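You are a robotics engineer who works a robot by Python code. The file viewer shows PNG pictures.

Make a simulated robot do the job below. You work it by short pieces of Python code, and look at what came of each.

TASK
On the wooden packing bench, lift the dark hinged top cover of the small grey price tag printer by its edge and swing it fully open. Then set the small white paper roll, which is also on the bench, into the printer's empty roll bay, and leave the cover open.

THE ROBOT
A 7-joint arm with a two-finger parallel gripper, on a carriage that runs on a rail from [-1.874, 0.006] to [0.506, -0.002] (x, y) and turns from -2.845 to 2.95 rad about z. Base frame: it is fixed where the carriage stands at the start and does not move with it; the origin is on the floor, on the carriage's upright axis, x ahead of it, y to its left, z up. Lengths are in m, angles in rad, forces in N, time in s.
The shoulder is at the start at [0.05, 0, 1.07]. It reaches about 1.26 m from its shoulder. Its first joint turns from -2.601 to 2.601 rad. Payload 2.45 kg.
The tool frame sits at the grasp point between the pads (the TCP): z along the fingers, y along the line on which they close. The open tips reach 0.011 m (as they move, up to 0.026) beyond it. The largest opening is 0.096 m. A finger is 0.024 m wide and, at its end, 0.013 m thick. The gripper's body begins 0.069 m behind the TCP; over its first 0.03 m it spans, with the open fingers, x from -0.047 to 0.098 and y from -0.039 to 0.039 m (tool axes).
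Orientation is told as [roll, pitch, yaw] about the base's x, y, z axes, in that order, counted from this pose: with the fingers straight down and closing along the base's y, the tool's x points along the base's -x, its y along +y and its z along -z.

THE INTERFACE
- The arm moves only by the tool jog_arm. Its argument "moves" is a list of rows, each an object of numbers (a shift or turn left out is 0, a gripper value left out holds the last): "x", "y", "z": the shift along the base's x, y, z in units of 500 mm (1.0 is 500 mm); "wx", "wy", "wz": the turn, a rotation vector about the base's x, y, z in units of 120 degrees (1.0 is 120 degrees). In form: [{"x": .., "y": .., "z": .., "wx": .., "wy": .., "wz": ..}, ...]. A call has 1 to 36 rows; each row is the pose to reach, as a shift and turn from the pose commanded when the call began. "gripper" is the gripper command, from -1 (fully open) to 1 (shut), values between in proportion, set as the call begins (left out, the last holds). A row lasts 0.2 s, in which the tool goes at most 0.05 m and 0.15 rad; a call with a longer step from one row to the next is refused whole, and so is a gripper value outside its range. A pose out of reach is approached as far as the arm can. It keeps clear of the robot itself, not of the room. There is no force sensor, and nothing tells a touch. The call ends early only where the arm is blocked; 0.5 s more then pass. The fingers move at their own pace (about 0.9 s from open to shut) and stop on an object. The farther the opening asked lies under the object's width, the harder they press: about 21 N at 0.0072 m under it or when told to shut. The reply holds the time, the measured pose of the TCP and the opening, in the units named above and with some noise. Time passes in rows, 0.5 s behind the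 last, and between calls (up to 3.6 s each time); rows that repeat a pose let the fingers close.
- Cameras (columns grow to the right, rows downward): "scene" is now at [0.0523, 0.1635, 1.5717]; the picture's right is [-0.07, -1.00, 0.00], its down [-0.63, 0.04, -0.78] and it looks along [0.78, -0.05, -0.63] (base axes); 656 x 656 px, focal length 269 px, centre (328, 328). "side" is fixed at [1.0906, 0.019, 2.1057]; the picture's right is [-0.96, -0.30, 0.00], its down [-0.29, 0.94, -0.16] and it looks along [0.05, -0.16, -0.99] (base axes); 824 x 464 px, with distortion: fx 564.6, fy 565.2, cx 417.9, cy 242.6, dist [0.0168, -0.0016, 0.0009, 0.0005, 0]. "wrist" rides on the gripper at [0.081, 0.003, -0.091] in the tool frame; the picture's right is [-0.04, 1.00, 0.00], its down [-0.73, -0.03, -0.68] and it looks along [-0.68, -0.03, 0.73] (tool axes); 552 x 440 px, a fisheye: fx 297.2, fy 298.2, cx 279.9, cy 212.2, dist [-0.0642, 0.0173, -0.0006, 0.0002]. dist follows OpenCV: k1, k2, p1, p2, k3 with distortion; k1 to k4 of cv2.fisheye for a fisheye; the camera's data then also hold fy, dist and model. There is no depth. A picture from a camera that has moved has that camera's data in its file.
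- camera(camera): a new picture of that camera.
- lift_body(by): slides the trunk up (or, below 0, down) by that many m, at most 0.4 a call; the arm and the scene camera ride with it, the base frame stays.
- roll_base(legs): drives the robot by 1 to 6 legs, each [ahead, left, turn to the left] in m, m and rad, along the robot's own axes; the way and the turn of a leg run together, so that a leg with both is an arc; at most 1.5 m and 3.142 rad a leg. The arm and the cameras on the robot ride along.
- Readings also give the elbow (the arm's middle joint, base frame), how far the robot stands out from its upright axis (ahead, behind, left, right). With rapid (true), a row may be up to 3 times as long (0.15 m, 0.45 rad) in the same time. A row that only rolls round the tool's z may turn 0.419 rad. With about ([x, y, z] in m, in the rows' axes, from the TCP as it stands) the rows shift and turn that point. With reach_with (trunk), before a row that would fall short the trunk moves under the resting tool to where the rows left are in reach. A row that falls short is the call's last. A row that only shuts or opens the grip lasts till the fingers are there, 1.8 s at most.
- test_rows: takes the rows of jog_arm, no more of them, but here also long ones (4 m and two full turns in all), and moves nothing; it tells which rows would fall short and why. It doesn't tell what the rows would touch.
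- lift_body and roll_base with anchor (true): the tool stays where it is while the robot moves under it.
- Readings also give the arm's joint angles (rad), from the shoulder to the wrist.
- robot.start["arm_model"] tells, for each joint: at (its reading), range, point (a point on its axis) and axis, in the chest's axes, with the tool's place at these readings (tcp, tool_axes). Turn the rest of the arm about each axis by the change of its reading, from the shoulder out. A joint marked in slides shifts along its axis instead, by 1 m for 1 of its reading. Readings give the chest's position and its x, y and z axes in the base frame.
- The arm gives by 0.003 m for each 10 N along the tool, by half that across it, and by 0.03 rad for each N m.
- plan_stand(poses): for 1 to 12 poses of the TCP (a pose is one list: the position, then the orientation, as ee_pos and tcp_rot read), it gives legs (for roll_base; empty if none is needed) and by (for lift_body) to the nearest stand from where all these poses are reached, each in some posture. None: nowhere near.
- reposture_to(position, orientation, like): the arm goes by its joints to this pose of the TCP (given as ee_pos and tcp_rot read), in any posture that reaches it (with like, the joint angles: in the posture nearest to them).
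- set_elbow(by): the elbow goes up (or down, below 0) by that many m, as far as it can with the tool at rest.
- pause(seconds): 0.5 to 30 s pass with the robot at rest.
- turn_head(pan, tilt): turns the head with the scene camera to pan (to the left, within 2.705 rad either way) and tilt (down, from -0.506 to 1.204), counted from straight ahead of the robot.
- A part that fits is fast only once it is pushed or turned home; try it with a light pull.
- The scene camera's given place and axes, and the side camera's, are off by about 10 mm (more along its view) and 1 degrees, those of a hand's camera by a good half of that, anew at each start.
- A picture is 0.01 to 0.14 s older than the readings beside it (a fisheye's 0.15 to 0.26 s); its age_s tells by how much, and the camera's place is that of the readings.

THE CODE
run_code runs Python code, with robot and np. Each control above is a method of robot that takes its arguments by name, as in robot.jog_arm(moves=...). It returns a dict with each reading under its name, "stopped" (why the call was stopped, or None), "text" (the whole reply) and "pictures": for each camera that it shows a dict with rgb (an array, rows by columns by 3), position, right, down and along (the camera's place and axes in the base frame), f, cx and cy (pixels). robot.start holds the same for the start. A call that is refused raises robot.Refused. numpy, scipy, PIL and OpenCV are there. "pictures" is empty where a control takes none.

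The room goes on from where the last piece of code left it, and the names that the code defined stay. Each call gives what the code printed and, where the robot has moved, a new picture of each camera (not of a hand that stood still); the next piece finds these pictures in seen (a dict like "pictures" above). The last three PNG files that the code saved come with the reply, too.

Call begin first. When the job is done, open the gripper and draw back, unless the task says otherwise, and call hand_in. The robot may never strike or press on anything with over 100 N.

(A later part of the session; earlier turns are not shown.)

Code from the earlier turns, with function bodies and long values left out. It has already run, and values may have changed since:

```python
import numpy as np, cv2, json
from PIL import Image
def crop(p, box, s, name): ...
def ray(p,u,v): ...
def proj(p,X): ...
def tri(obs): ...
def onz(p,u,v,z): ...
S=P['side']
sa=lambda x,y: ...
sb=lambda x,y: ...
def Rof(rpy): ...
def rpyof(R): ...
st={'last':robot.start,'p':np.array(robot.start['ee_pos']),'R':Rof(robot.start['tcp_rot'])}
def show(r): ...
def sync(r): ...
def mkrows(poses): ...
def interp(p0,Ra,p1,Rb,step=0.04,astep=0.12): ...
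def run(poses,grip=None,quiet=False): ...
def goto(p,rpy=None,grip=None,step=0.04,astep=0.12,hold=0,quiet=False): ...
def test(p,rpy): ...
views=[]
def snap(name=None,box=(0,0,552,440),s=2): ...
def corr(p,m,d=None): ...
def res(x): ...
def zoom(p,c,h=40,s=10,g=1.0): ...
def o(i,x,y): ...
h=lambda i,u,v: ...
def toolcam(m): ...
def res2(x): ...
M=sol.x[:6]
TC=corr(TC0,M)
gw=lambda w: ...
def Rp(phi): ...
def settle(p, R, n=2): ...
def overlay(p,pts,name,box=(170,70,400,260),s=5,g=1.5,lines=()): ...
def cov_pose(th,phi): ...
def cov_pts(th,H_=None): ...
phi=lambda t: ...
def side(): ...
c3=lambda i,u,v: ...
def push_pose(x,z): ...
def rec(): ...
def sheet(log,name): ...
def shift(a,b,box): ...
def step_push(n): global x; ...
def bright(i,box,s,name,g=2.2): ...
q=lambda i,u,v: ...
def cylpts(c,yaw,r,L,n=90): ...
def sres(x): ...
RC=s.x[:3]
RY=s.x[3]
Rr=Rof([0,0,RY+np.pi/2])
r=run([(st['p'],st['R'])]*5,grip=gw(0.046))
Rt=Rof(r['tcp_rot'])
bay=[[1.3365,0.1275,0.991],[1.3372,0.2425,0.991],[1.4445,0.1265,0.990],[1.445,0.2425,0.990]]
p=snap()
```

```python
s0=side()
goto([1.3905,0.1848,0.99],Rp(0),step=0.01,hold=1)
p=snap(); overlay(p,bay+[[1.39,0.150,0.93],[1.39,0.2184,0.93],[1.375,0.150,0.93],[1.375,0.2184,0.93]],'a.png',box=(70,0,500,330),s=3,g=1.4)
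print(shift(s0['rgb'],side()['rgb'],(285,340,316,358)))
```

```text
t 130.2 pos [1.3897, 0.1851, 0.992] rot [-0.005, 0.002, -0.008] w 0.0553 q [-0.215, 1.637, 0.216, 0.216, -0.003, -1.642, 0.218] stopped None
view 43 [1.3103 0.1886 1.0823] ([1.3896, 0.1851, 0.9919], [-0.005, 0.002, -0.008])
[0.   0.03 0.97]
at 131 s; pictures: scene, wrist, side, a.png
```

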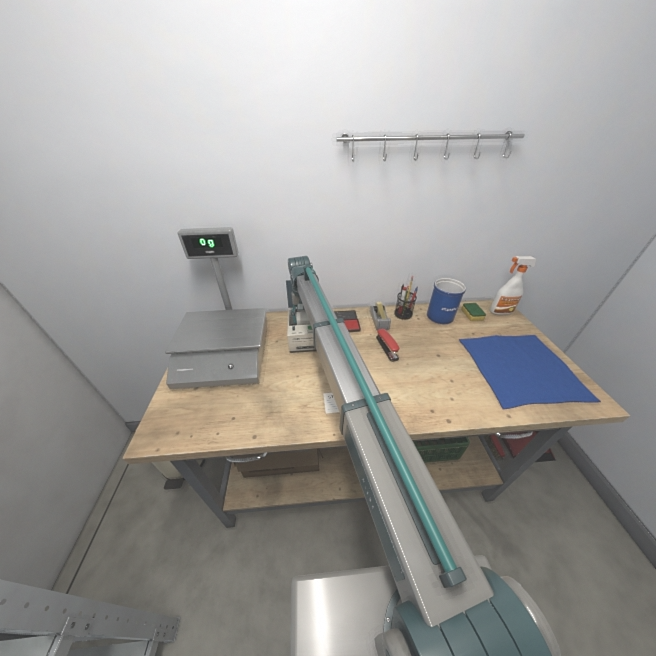

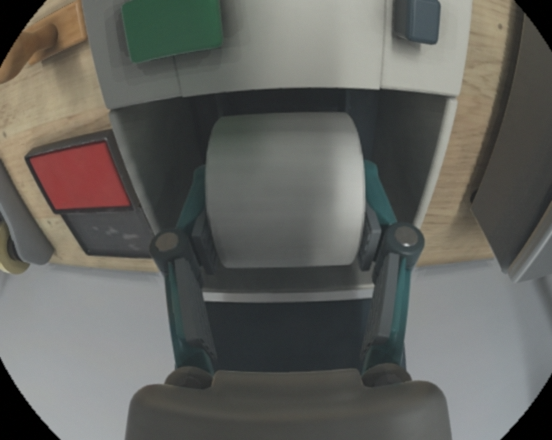

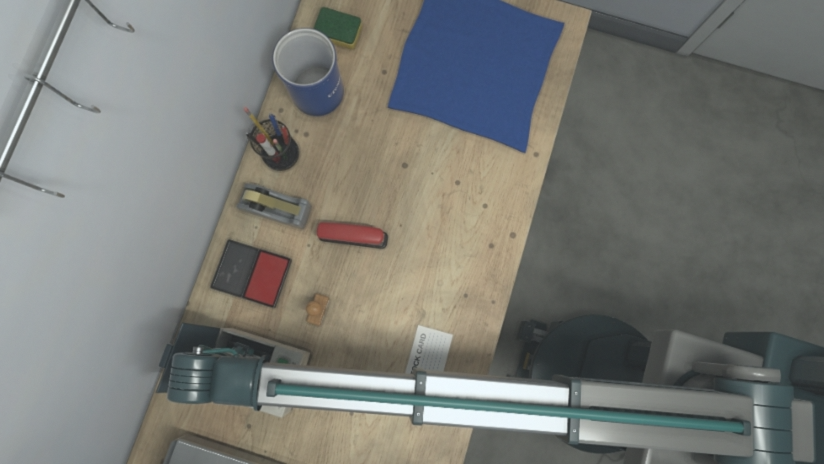

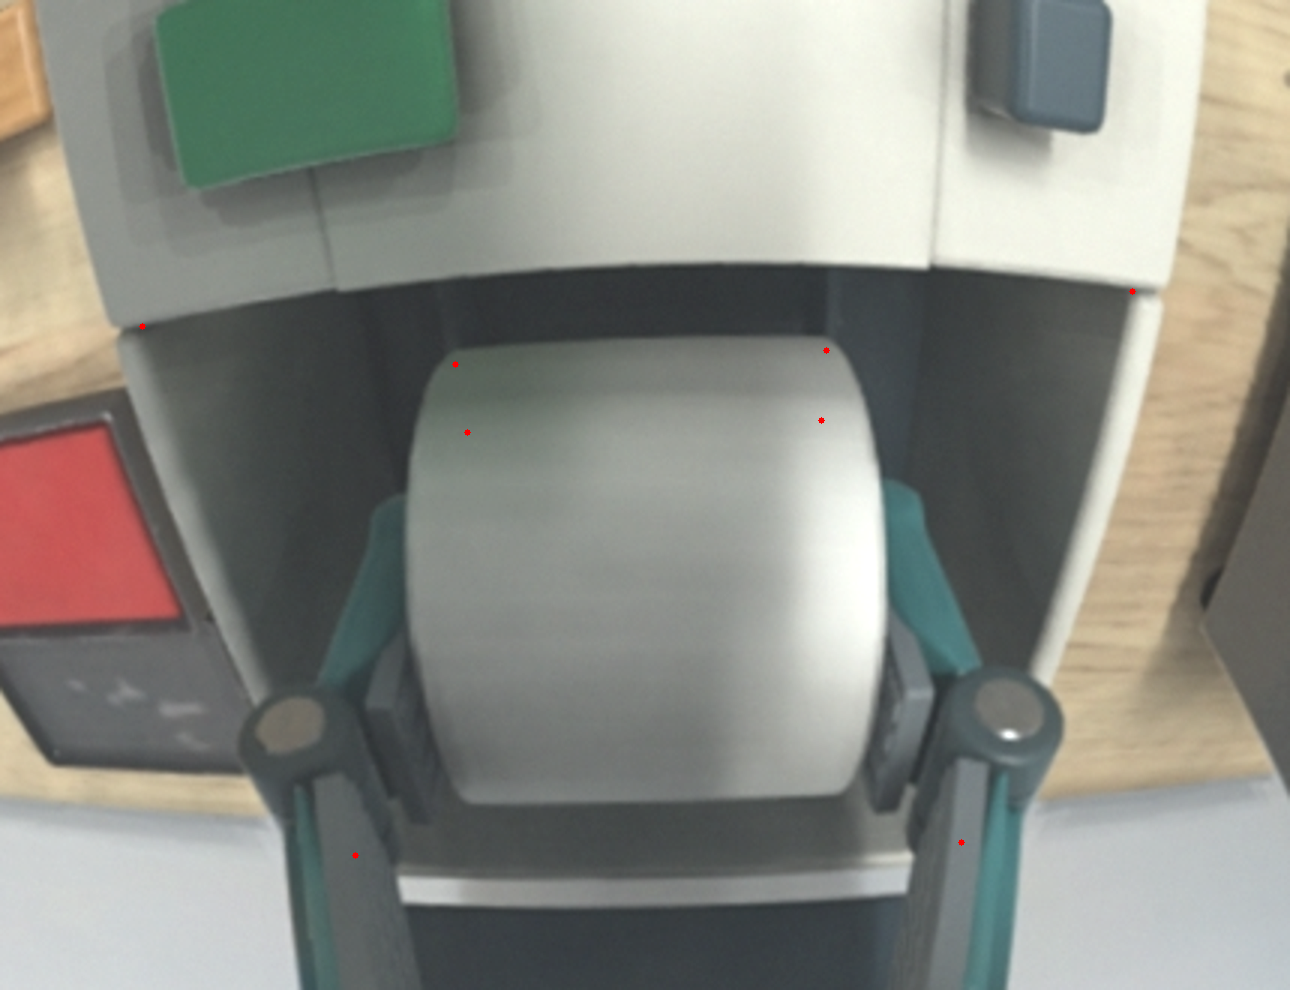

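```python
for z in [0.975,0.968,0.964,0.961,0.959,0.957,0.955]:
    goto([1.3905,0.1846,z],Rp(0),step=0.004,hold=1,quiet=True)
    r=robot.pause(seconds=0.5); lag=np.array(r['ee_pos'])-st['p']; print(z,r['ee_pos'],r['tcp_rot'],lag,r['gripper_width'])
    if lag[2]>0.003: break
p=snap(); overlay(p,bay,'a.png',box=(70,0,500,330),s=3,g=1.4)
print(shift(s0['rgb'],side()['rgb'],(285,340,316,358)))
```

```text
0.975 [1.391, 0.1847, 0.9758] [-0.005, 0.002, -0.008] [0.0005 0.0001 0.0008] 0.0553
0.968 [1.3912, 0.1834, 0.969] [-0.005, 0.002, -0.008] [ 0.0007 -0.0012  0.001 ] 0.0553
0.964 [1.3913, 0.185, 0.9649] [-0.005, 0.002, -0.008] [0.0008 0.0004 0.0009] 0.0553
0.961 [1.3914, 0.185, 0.9628] [-0.004, 0.002, -0.008] [0.0009 0.0004 0.0018] 0.0553
0.959 [1.3914, 0.1849, 0.9626] [0.0, 0.004, -0.007] [0.0009 0.0003 0.0036] 0.0553
view 44 [1.31   0.1882 1.0539] ([1.3914, 0.1849, 0.9626], [0.0, 0.004, -0.007])
[0.01 0.06 0.95]
at 138 s; pictures: scene, wrist, side, a.png
```

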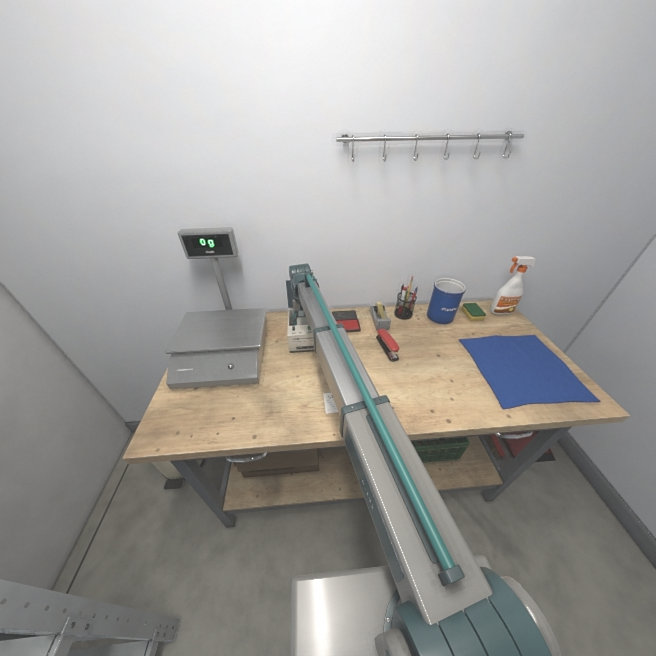

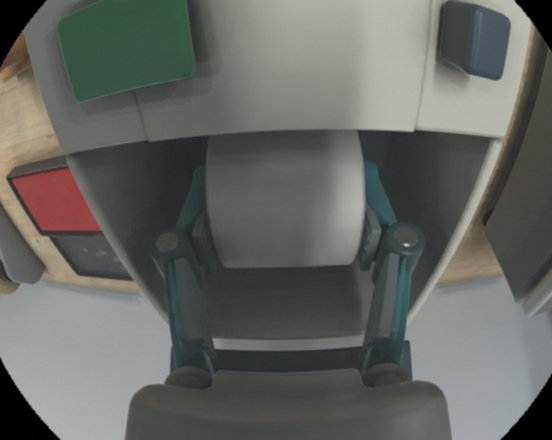

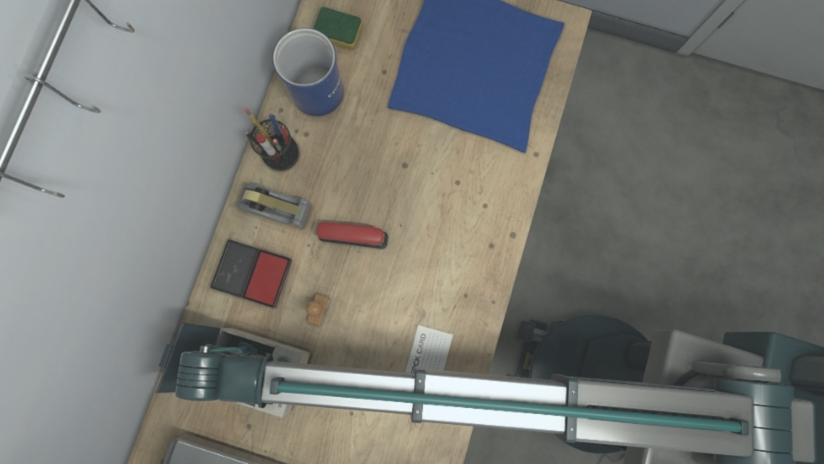

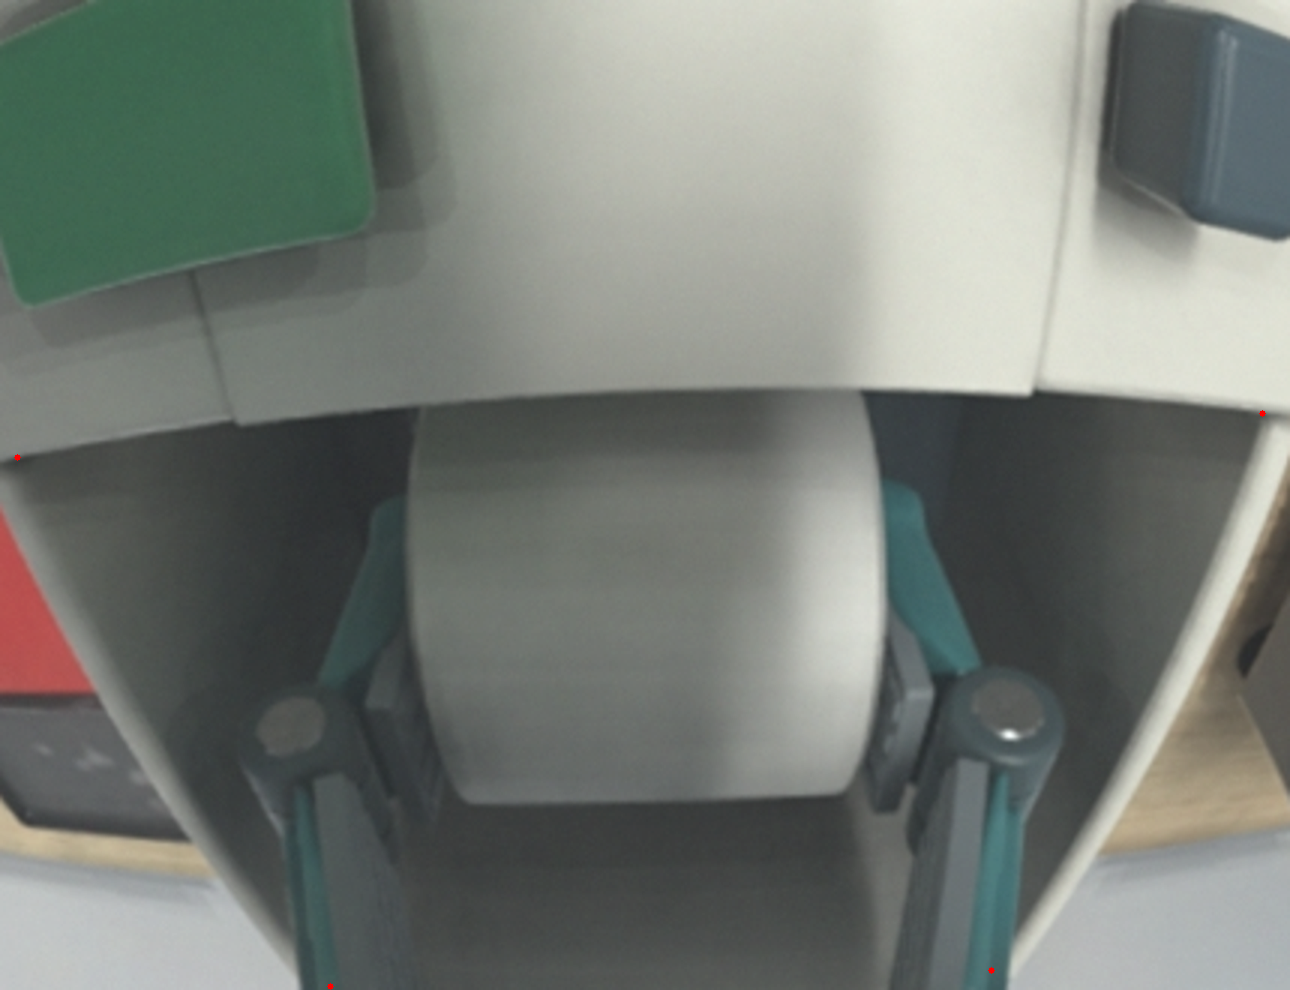

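```python
goto([1.3905,0.1846,0.9615],Rp(0),hold=1)
r=run([(st['p'],st['R'])]*5,grip=gw(0.064))
p=snap('a.png')
goto([1.3905,0.1846,1.00],Rp(0),step=0.006)
goto([1.385,0.1846,1.08],Rp(0),step=0.015)
r=run([(st['p'],st['R'])]*4,grip=-1)
goto([1.39,0.1846,1.09],Rp(0.15),step=0.015,hold=1)
p=snap('b.png',box=(130,0,430,260),s=4)
```

```text
t 138.1 pos [1.3914, 0.185, 0.9627] rot [-0.004, 0.004, -0.007] w 0.0553 q [-0.215, 1.606, 0.216, 0.216, -0.002, -1.609, 0.218] stopped None
t 139.9 pos [1.3914, 0.1848, 0.963] rot [-0.005, 0.005, -0.006] w 0.0635 q [-0.215, 1.606, 0.216, 0.216, -0.003, -1.611, 0.218] stopped None
view 45 [1.3104 0.1889 1.0541] ([1.3914, 0.1848, 0.963], [-0.005, 0.005, -0.006])
t 142.2 pos [1.3909, 0.185, 0.9994] rot [-0.005, 0.003, -0.006] w 0.0635 q [-0.215, 1.648, 0.218, 0.218, -0.003, -1.653, 0.218] stopped None
t 143.9 pos [1.386, 0.1849, 1.08] rot [-0.005, 0.003, -0.006] w 0.0635 q [-0.216, 1.737, 0.22, 0.22, -0.003, -1.742, 0.22] stopped None
t 145.2 pos [1.386, 0.1849, 1.08] rot [-0.005, 0.003, -0.006] w 0.0955 q [-0.216, 1.737, 0.22, 0.22, -0.003, -1.742, 0.22] stopped None
t 146.1 pos [1.3906, 0.1845, 1.0909] rot [-0.006, 0.15, -0.005] w 0.0955 q [-0.208, 1.738, 0.237, 0.237, 0.028, -1.885, 0.218] stopped None
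view 46 [1.3241 0.1882 1.1939] ([1.3906, 0.1845, 1.0907], [-0.004, 0.15, -0.005])
at 147 s; pictures: scene, wrist, side, a.png, b.png
```

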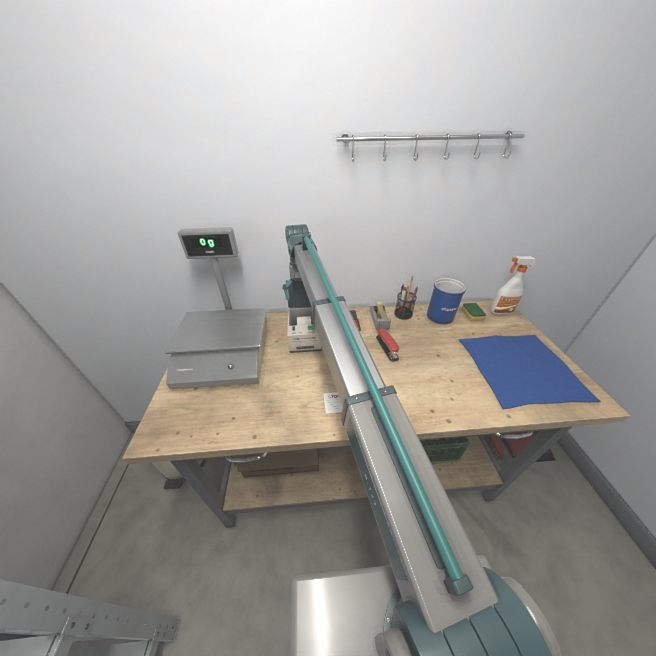

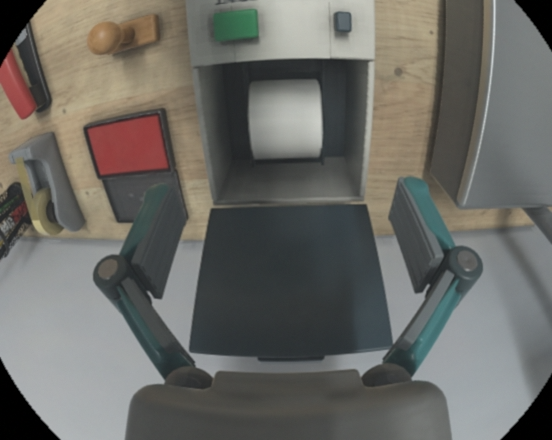

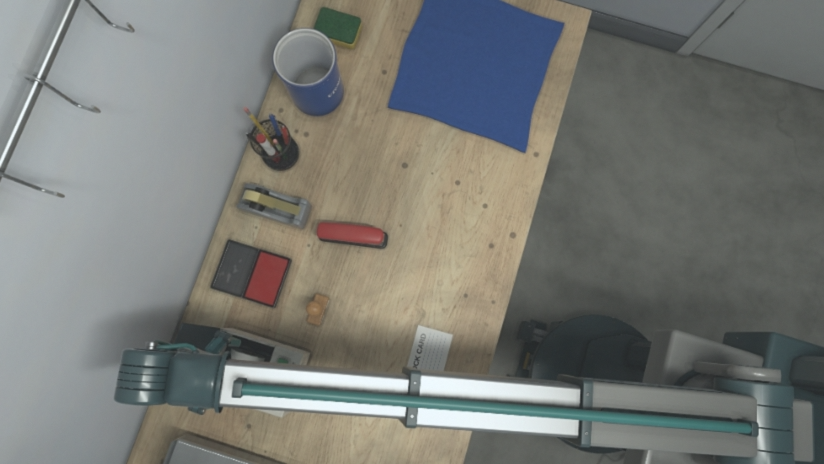

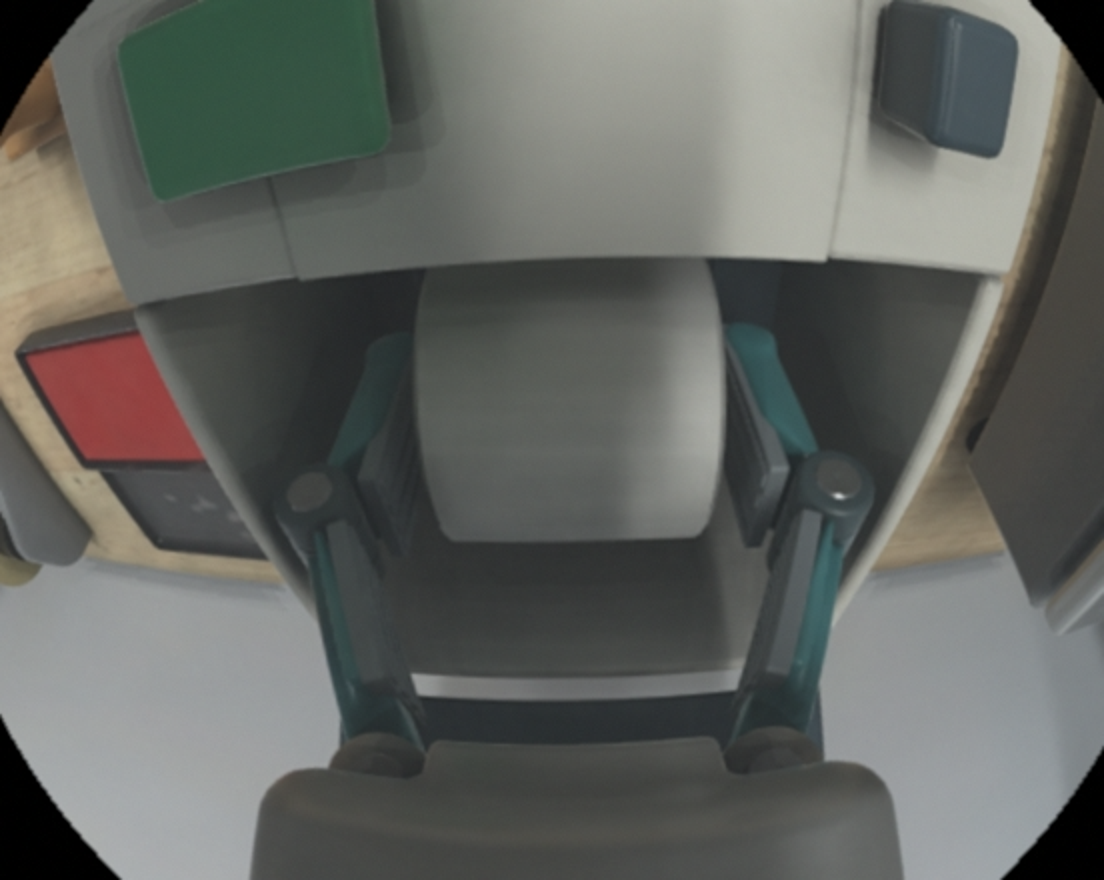

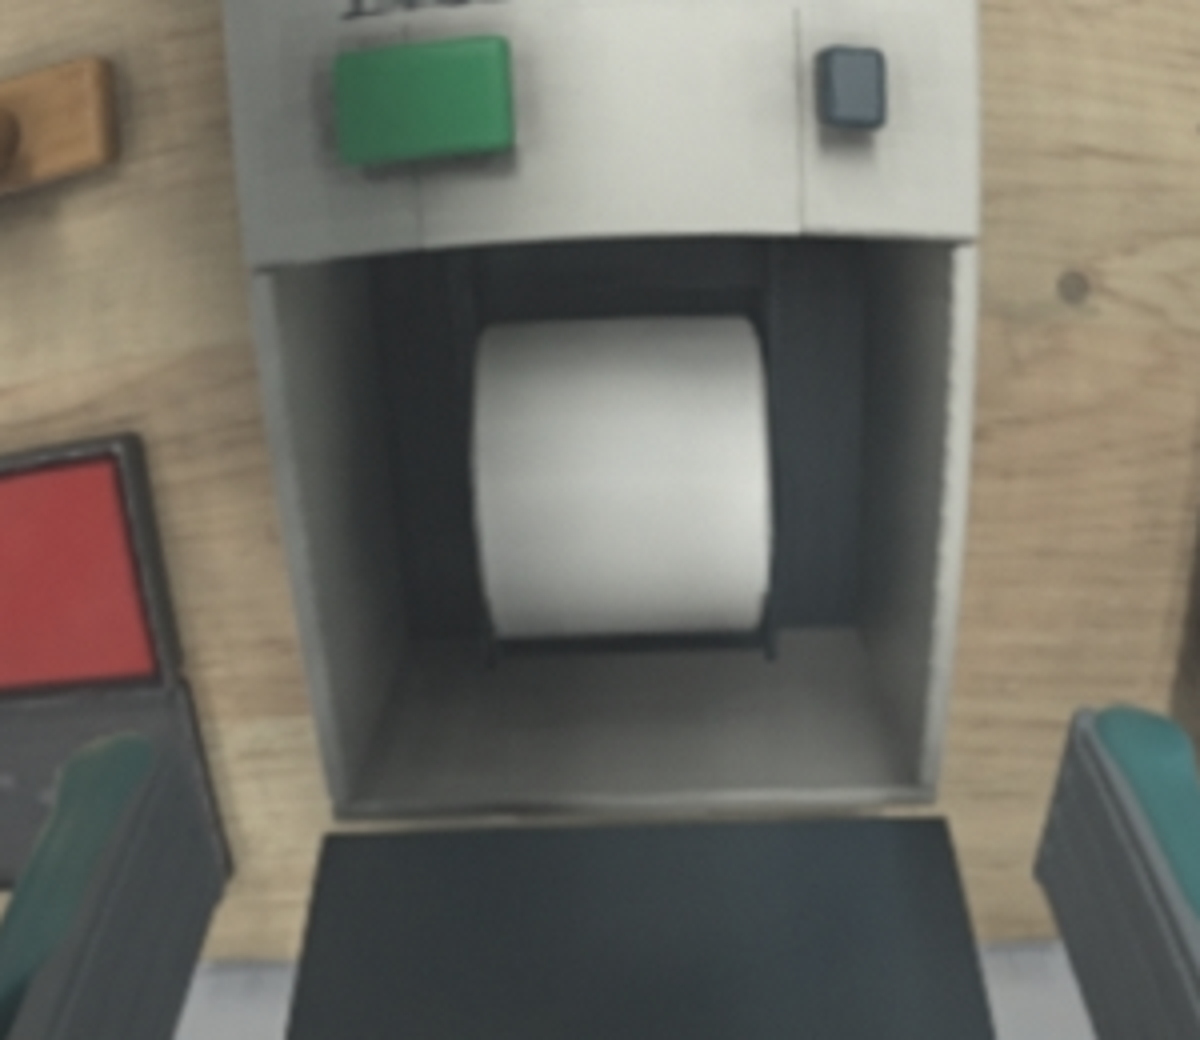

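```python
goto([1.30,0.185,1.13],Rp(0),step=0.025,hold=1); p=snap('c.png')
goto([1.12,-0.15,1.16],[0,0,0],step=0.035)
robot.pause(seconds=4)
s1=side()
crop(s1,(140,300,340,440),5,'a.png')
d=cv2.absdiff(cv2.GaussianBlur(s1['rgb'],(0,0),1),cv2.GaussianBlur(S['rgb'],(0,0),1))
Image.fromarray(np.clip(d.astype(int)*3,0,255).astype(np.uint8)).save('b.png')
print('printer shift px',shift(S['rgb'],s1['rgb'],(272,345,316,420)))
print('cover corner',tri([(corr(views[46],M),189.5,351),(corr(views[34],M),63,250)]),tri([(corr(views[46],M),392,347),(corr(views[34],M),199,351)]))
```

```text
t 147.9 pos [1.3024, 0.1847, 1.132] rot [0.0, -0.001, -0.008] w 0.0955 q [-0.237, 1.813, 0.183, 0.183, 0.0, -1.812, 0.241] stopped None
view 47 [1.2199 0.1878 1.2224] ([1.3028, 0.1849, 1.1317], [0.004, 0.0, -0.006])
t 151.0 pos [1.1211, -0.15, 1.161] rot [-0.001, -0.001, -0.006] w 0.0955 q [0.237, 1.925, 0.099, 0.099, 0.0, -1.923, -0.236] stopped None
printer shift px [-0.17 -0.23  0.92]
cover corner (array([1.4773, 0.1226, 1.1084]), [0.0007845725352201645, 0.000784572535220478]) (array([1.4749, 0.2448, 1.1099]), [0.0009981109655373477, 0.0009981109655370843])
at 155 s; pictures: scene, wrist, side, c.png, a.png, b.png
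```

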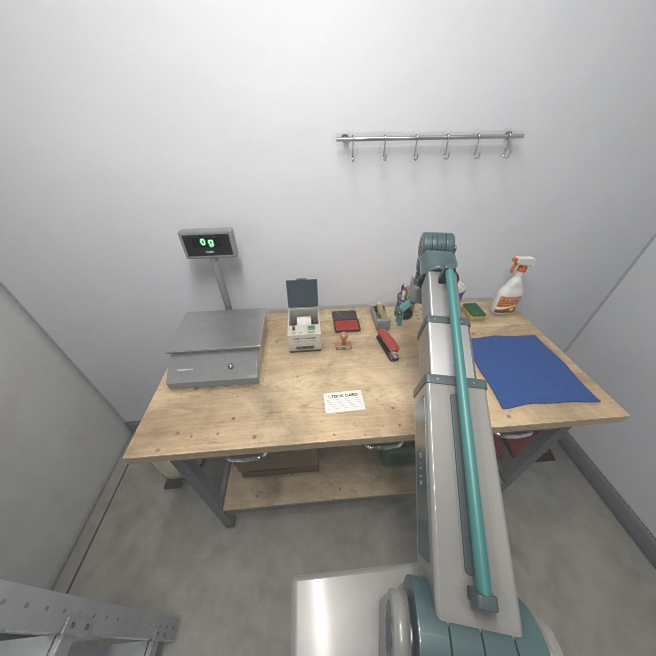

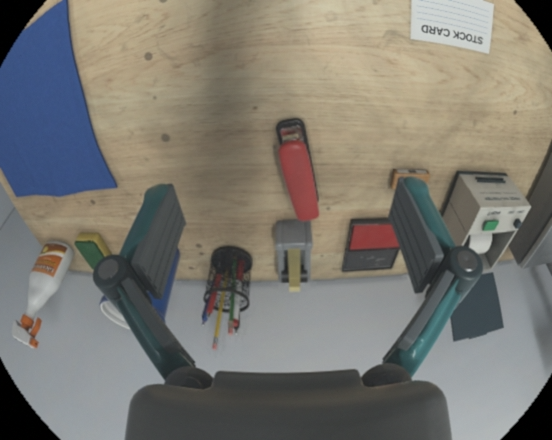

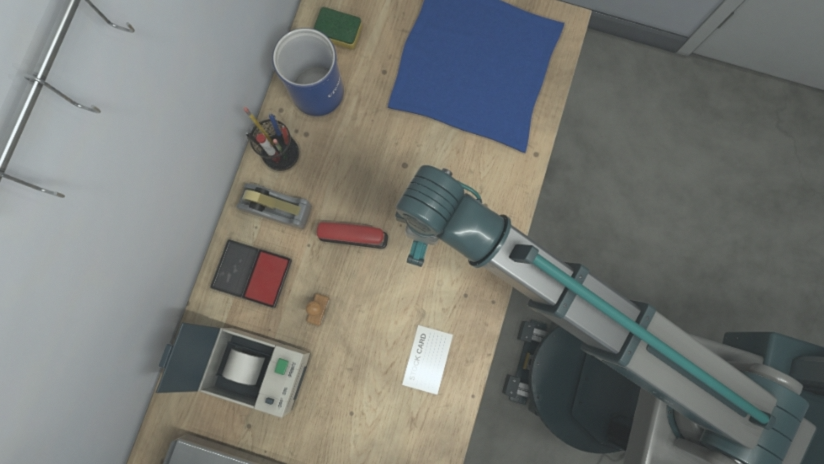

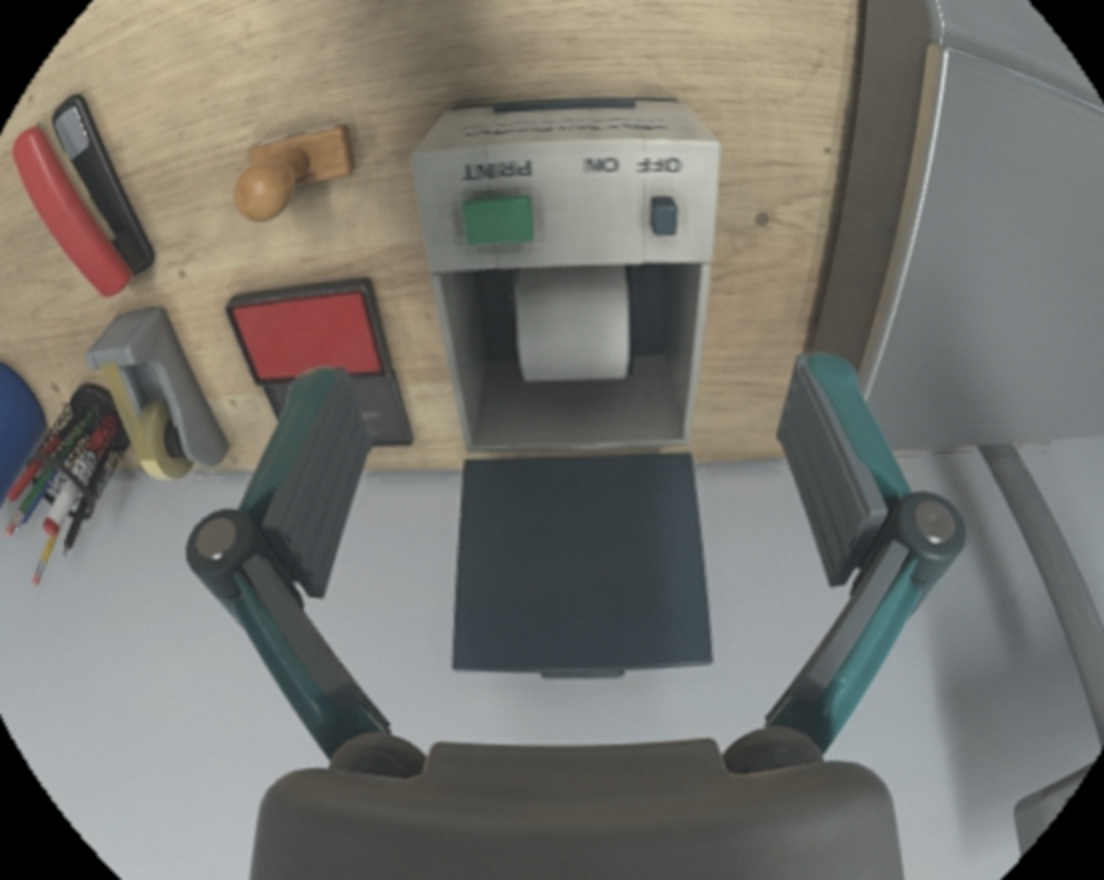

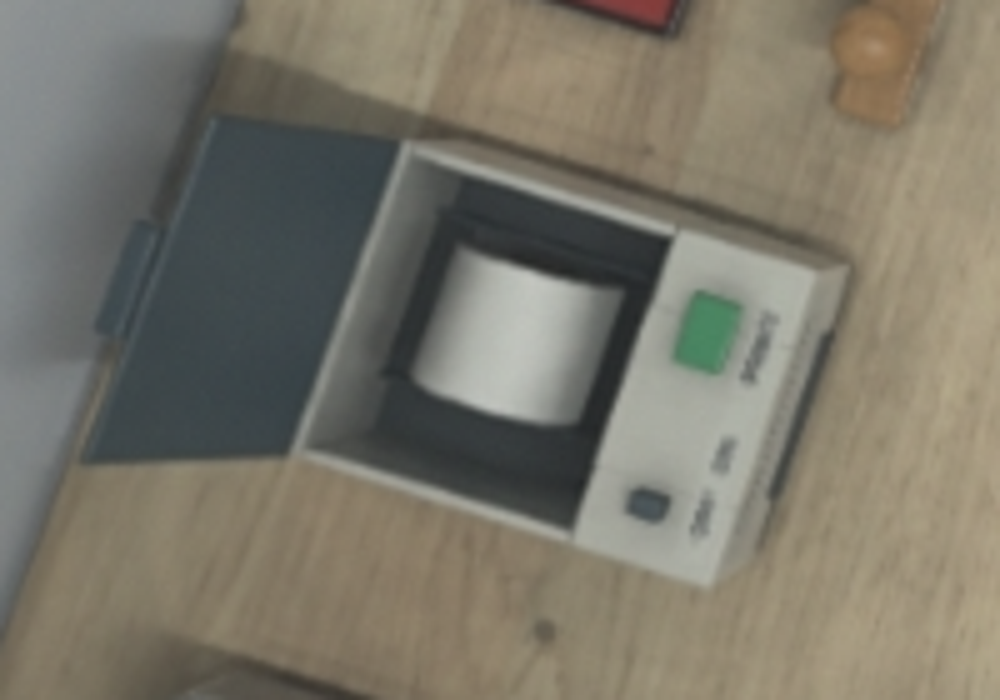

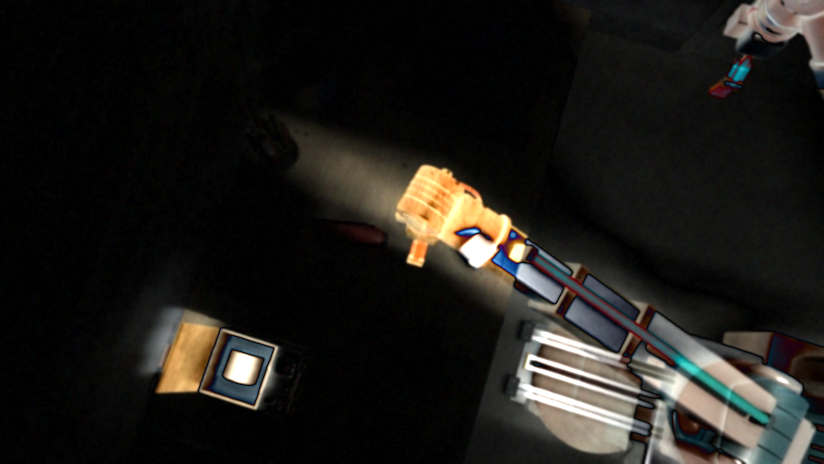

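Request:
hand_in()

```text
Handed in.
```

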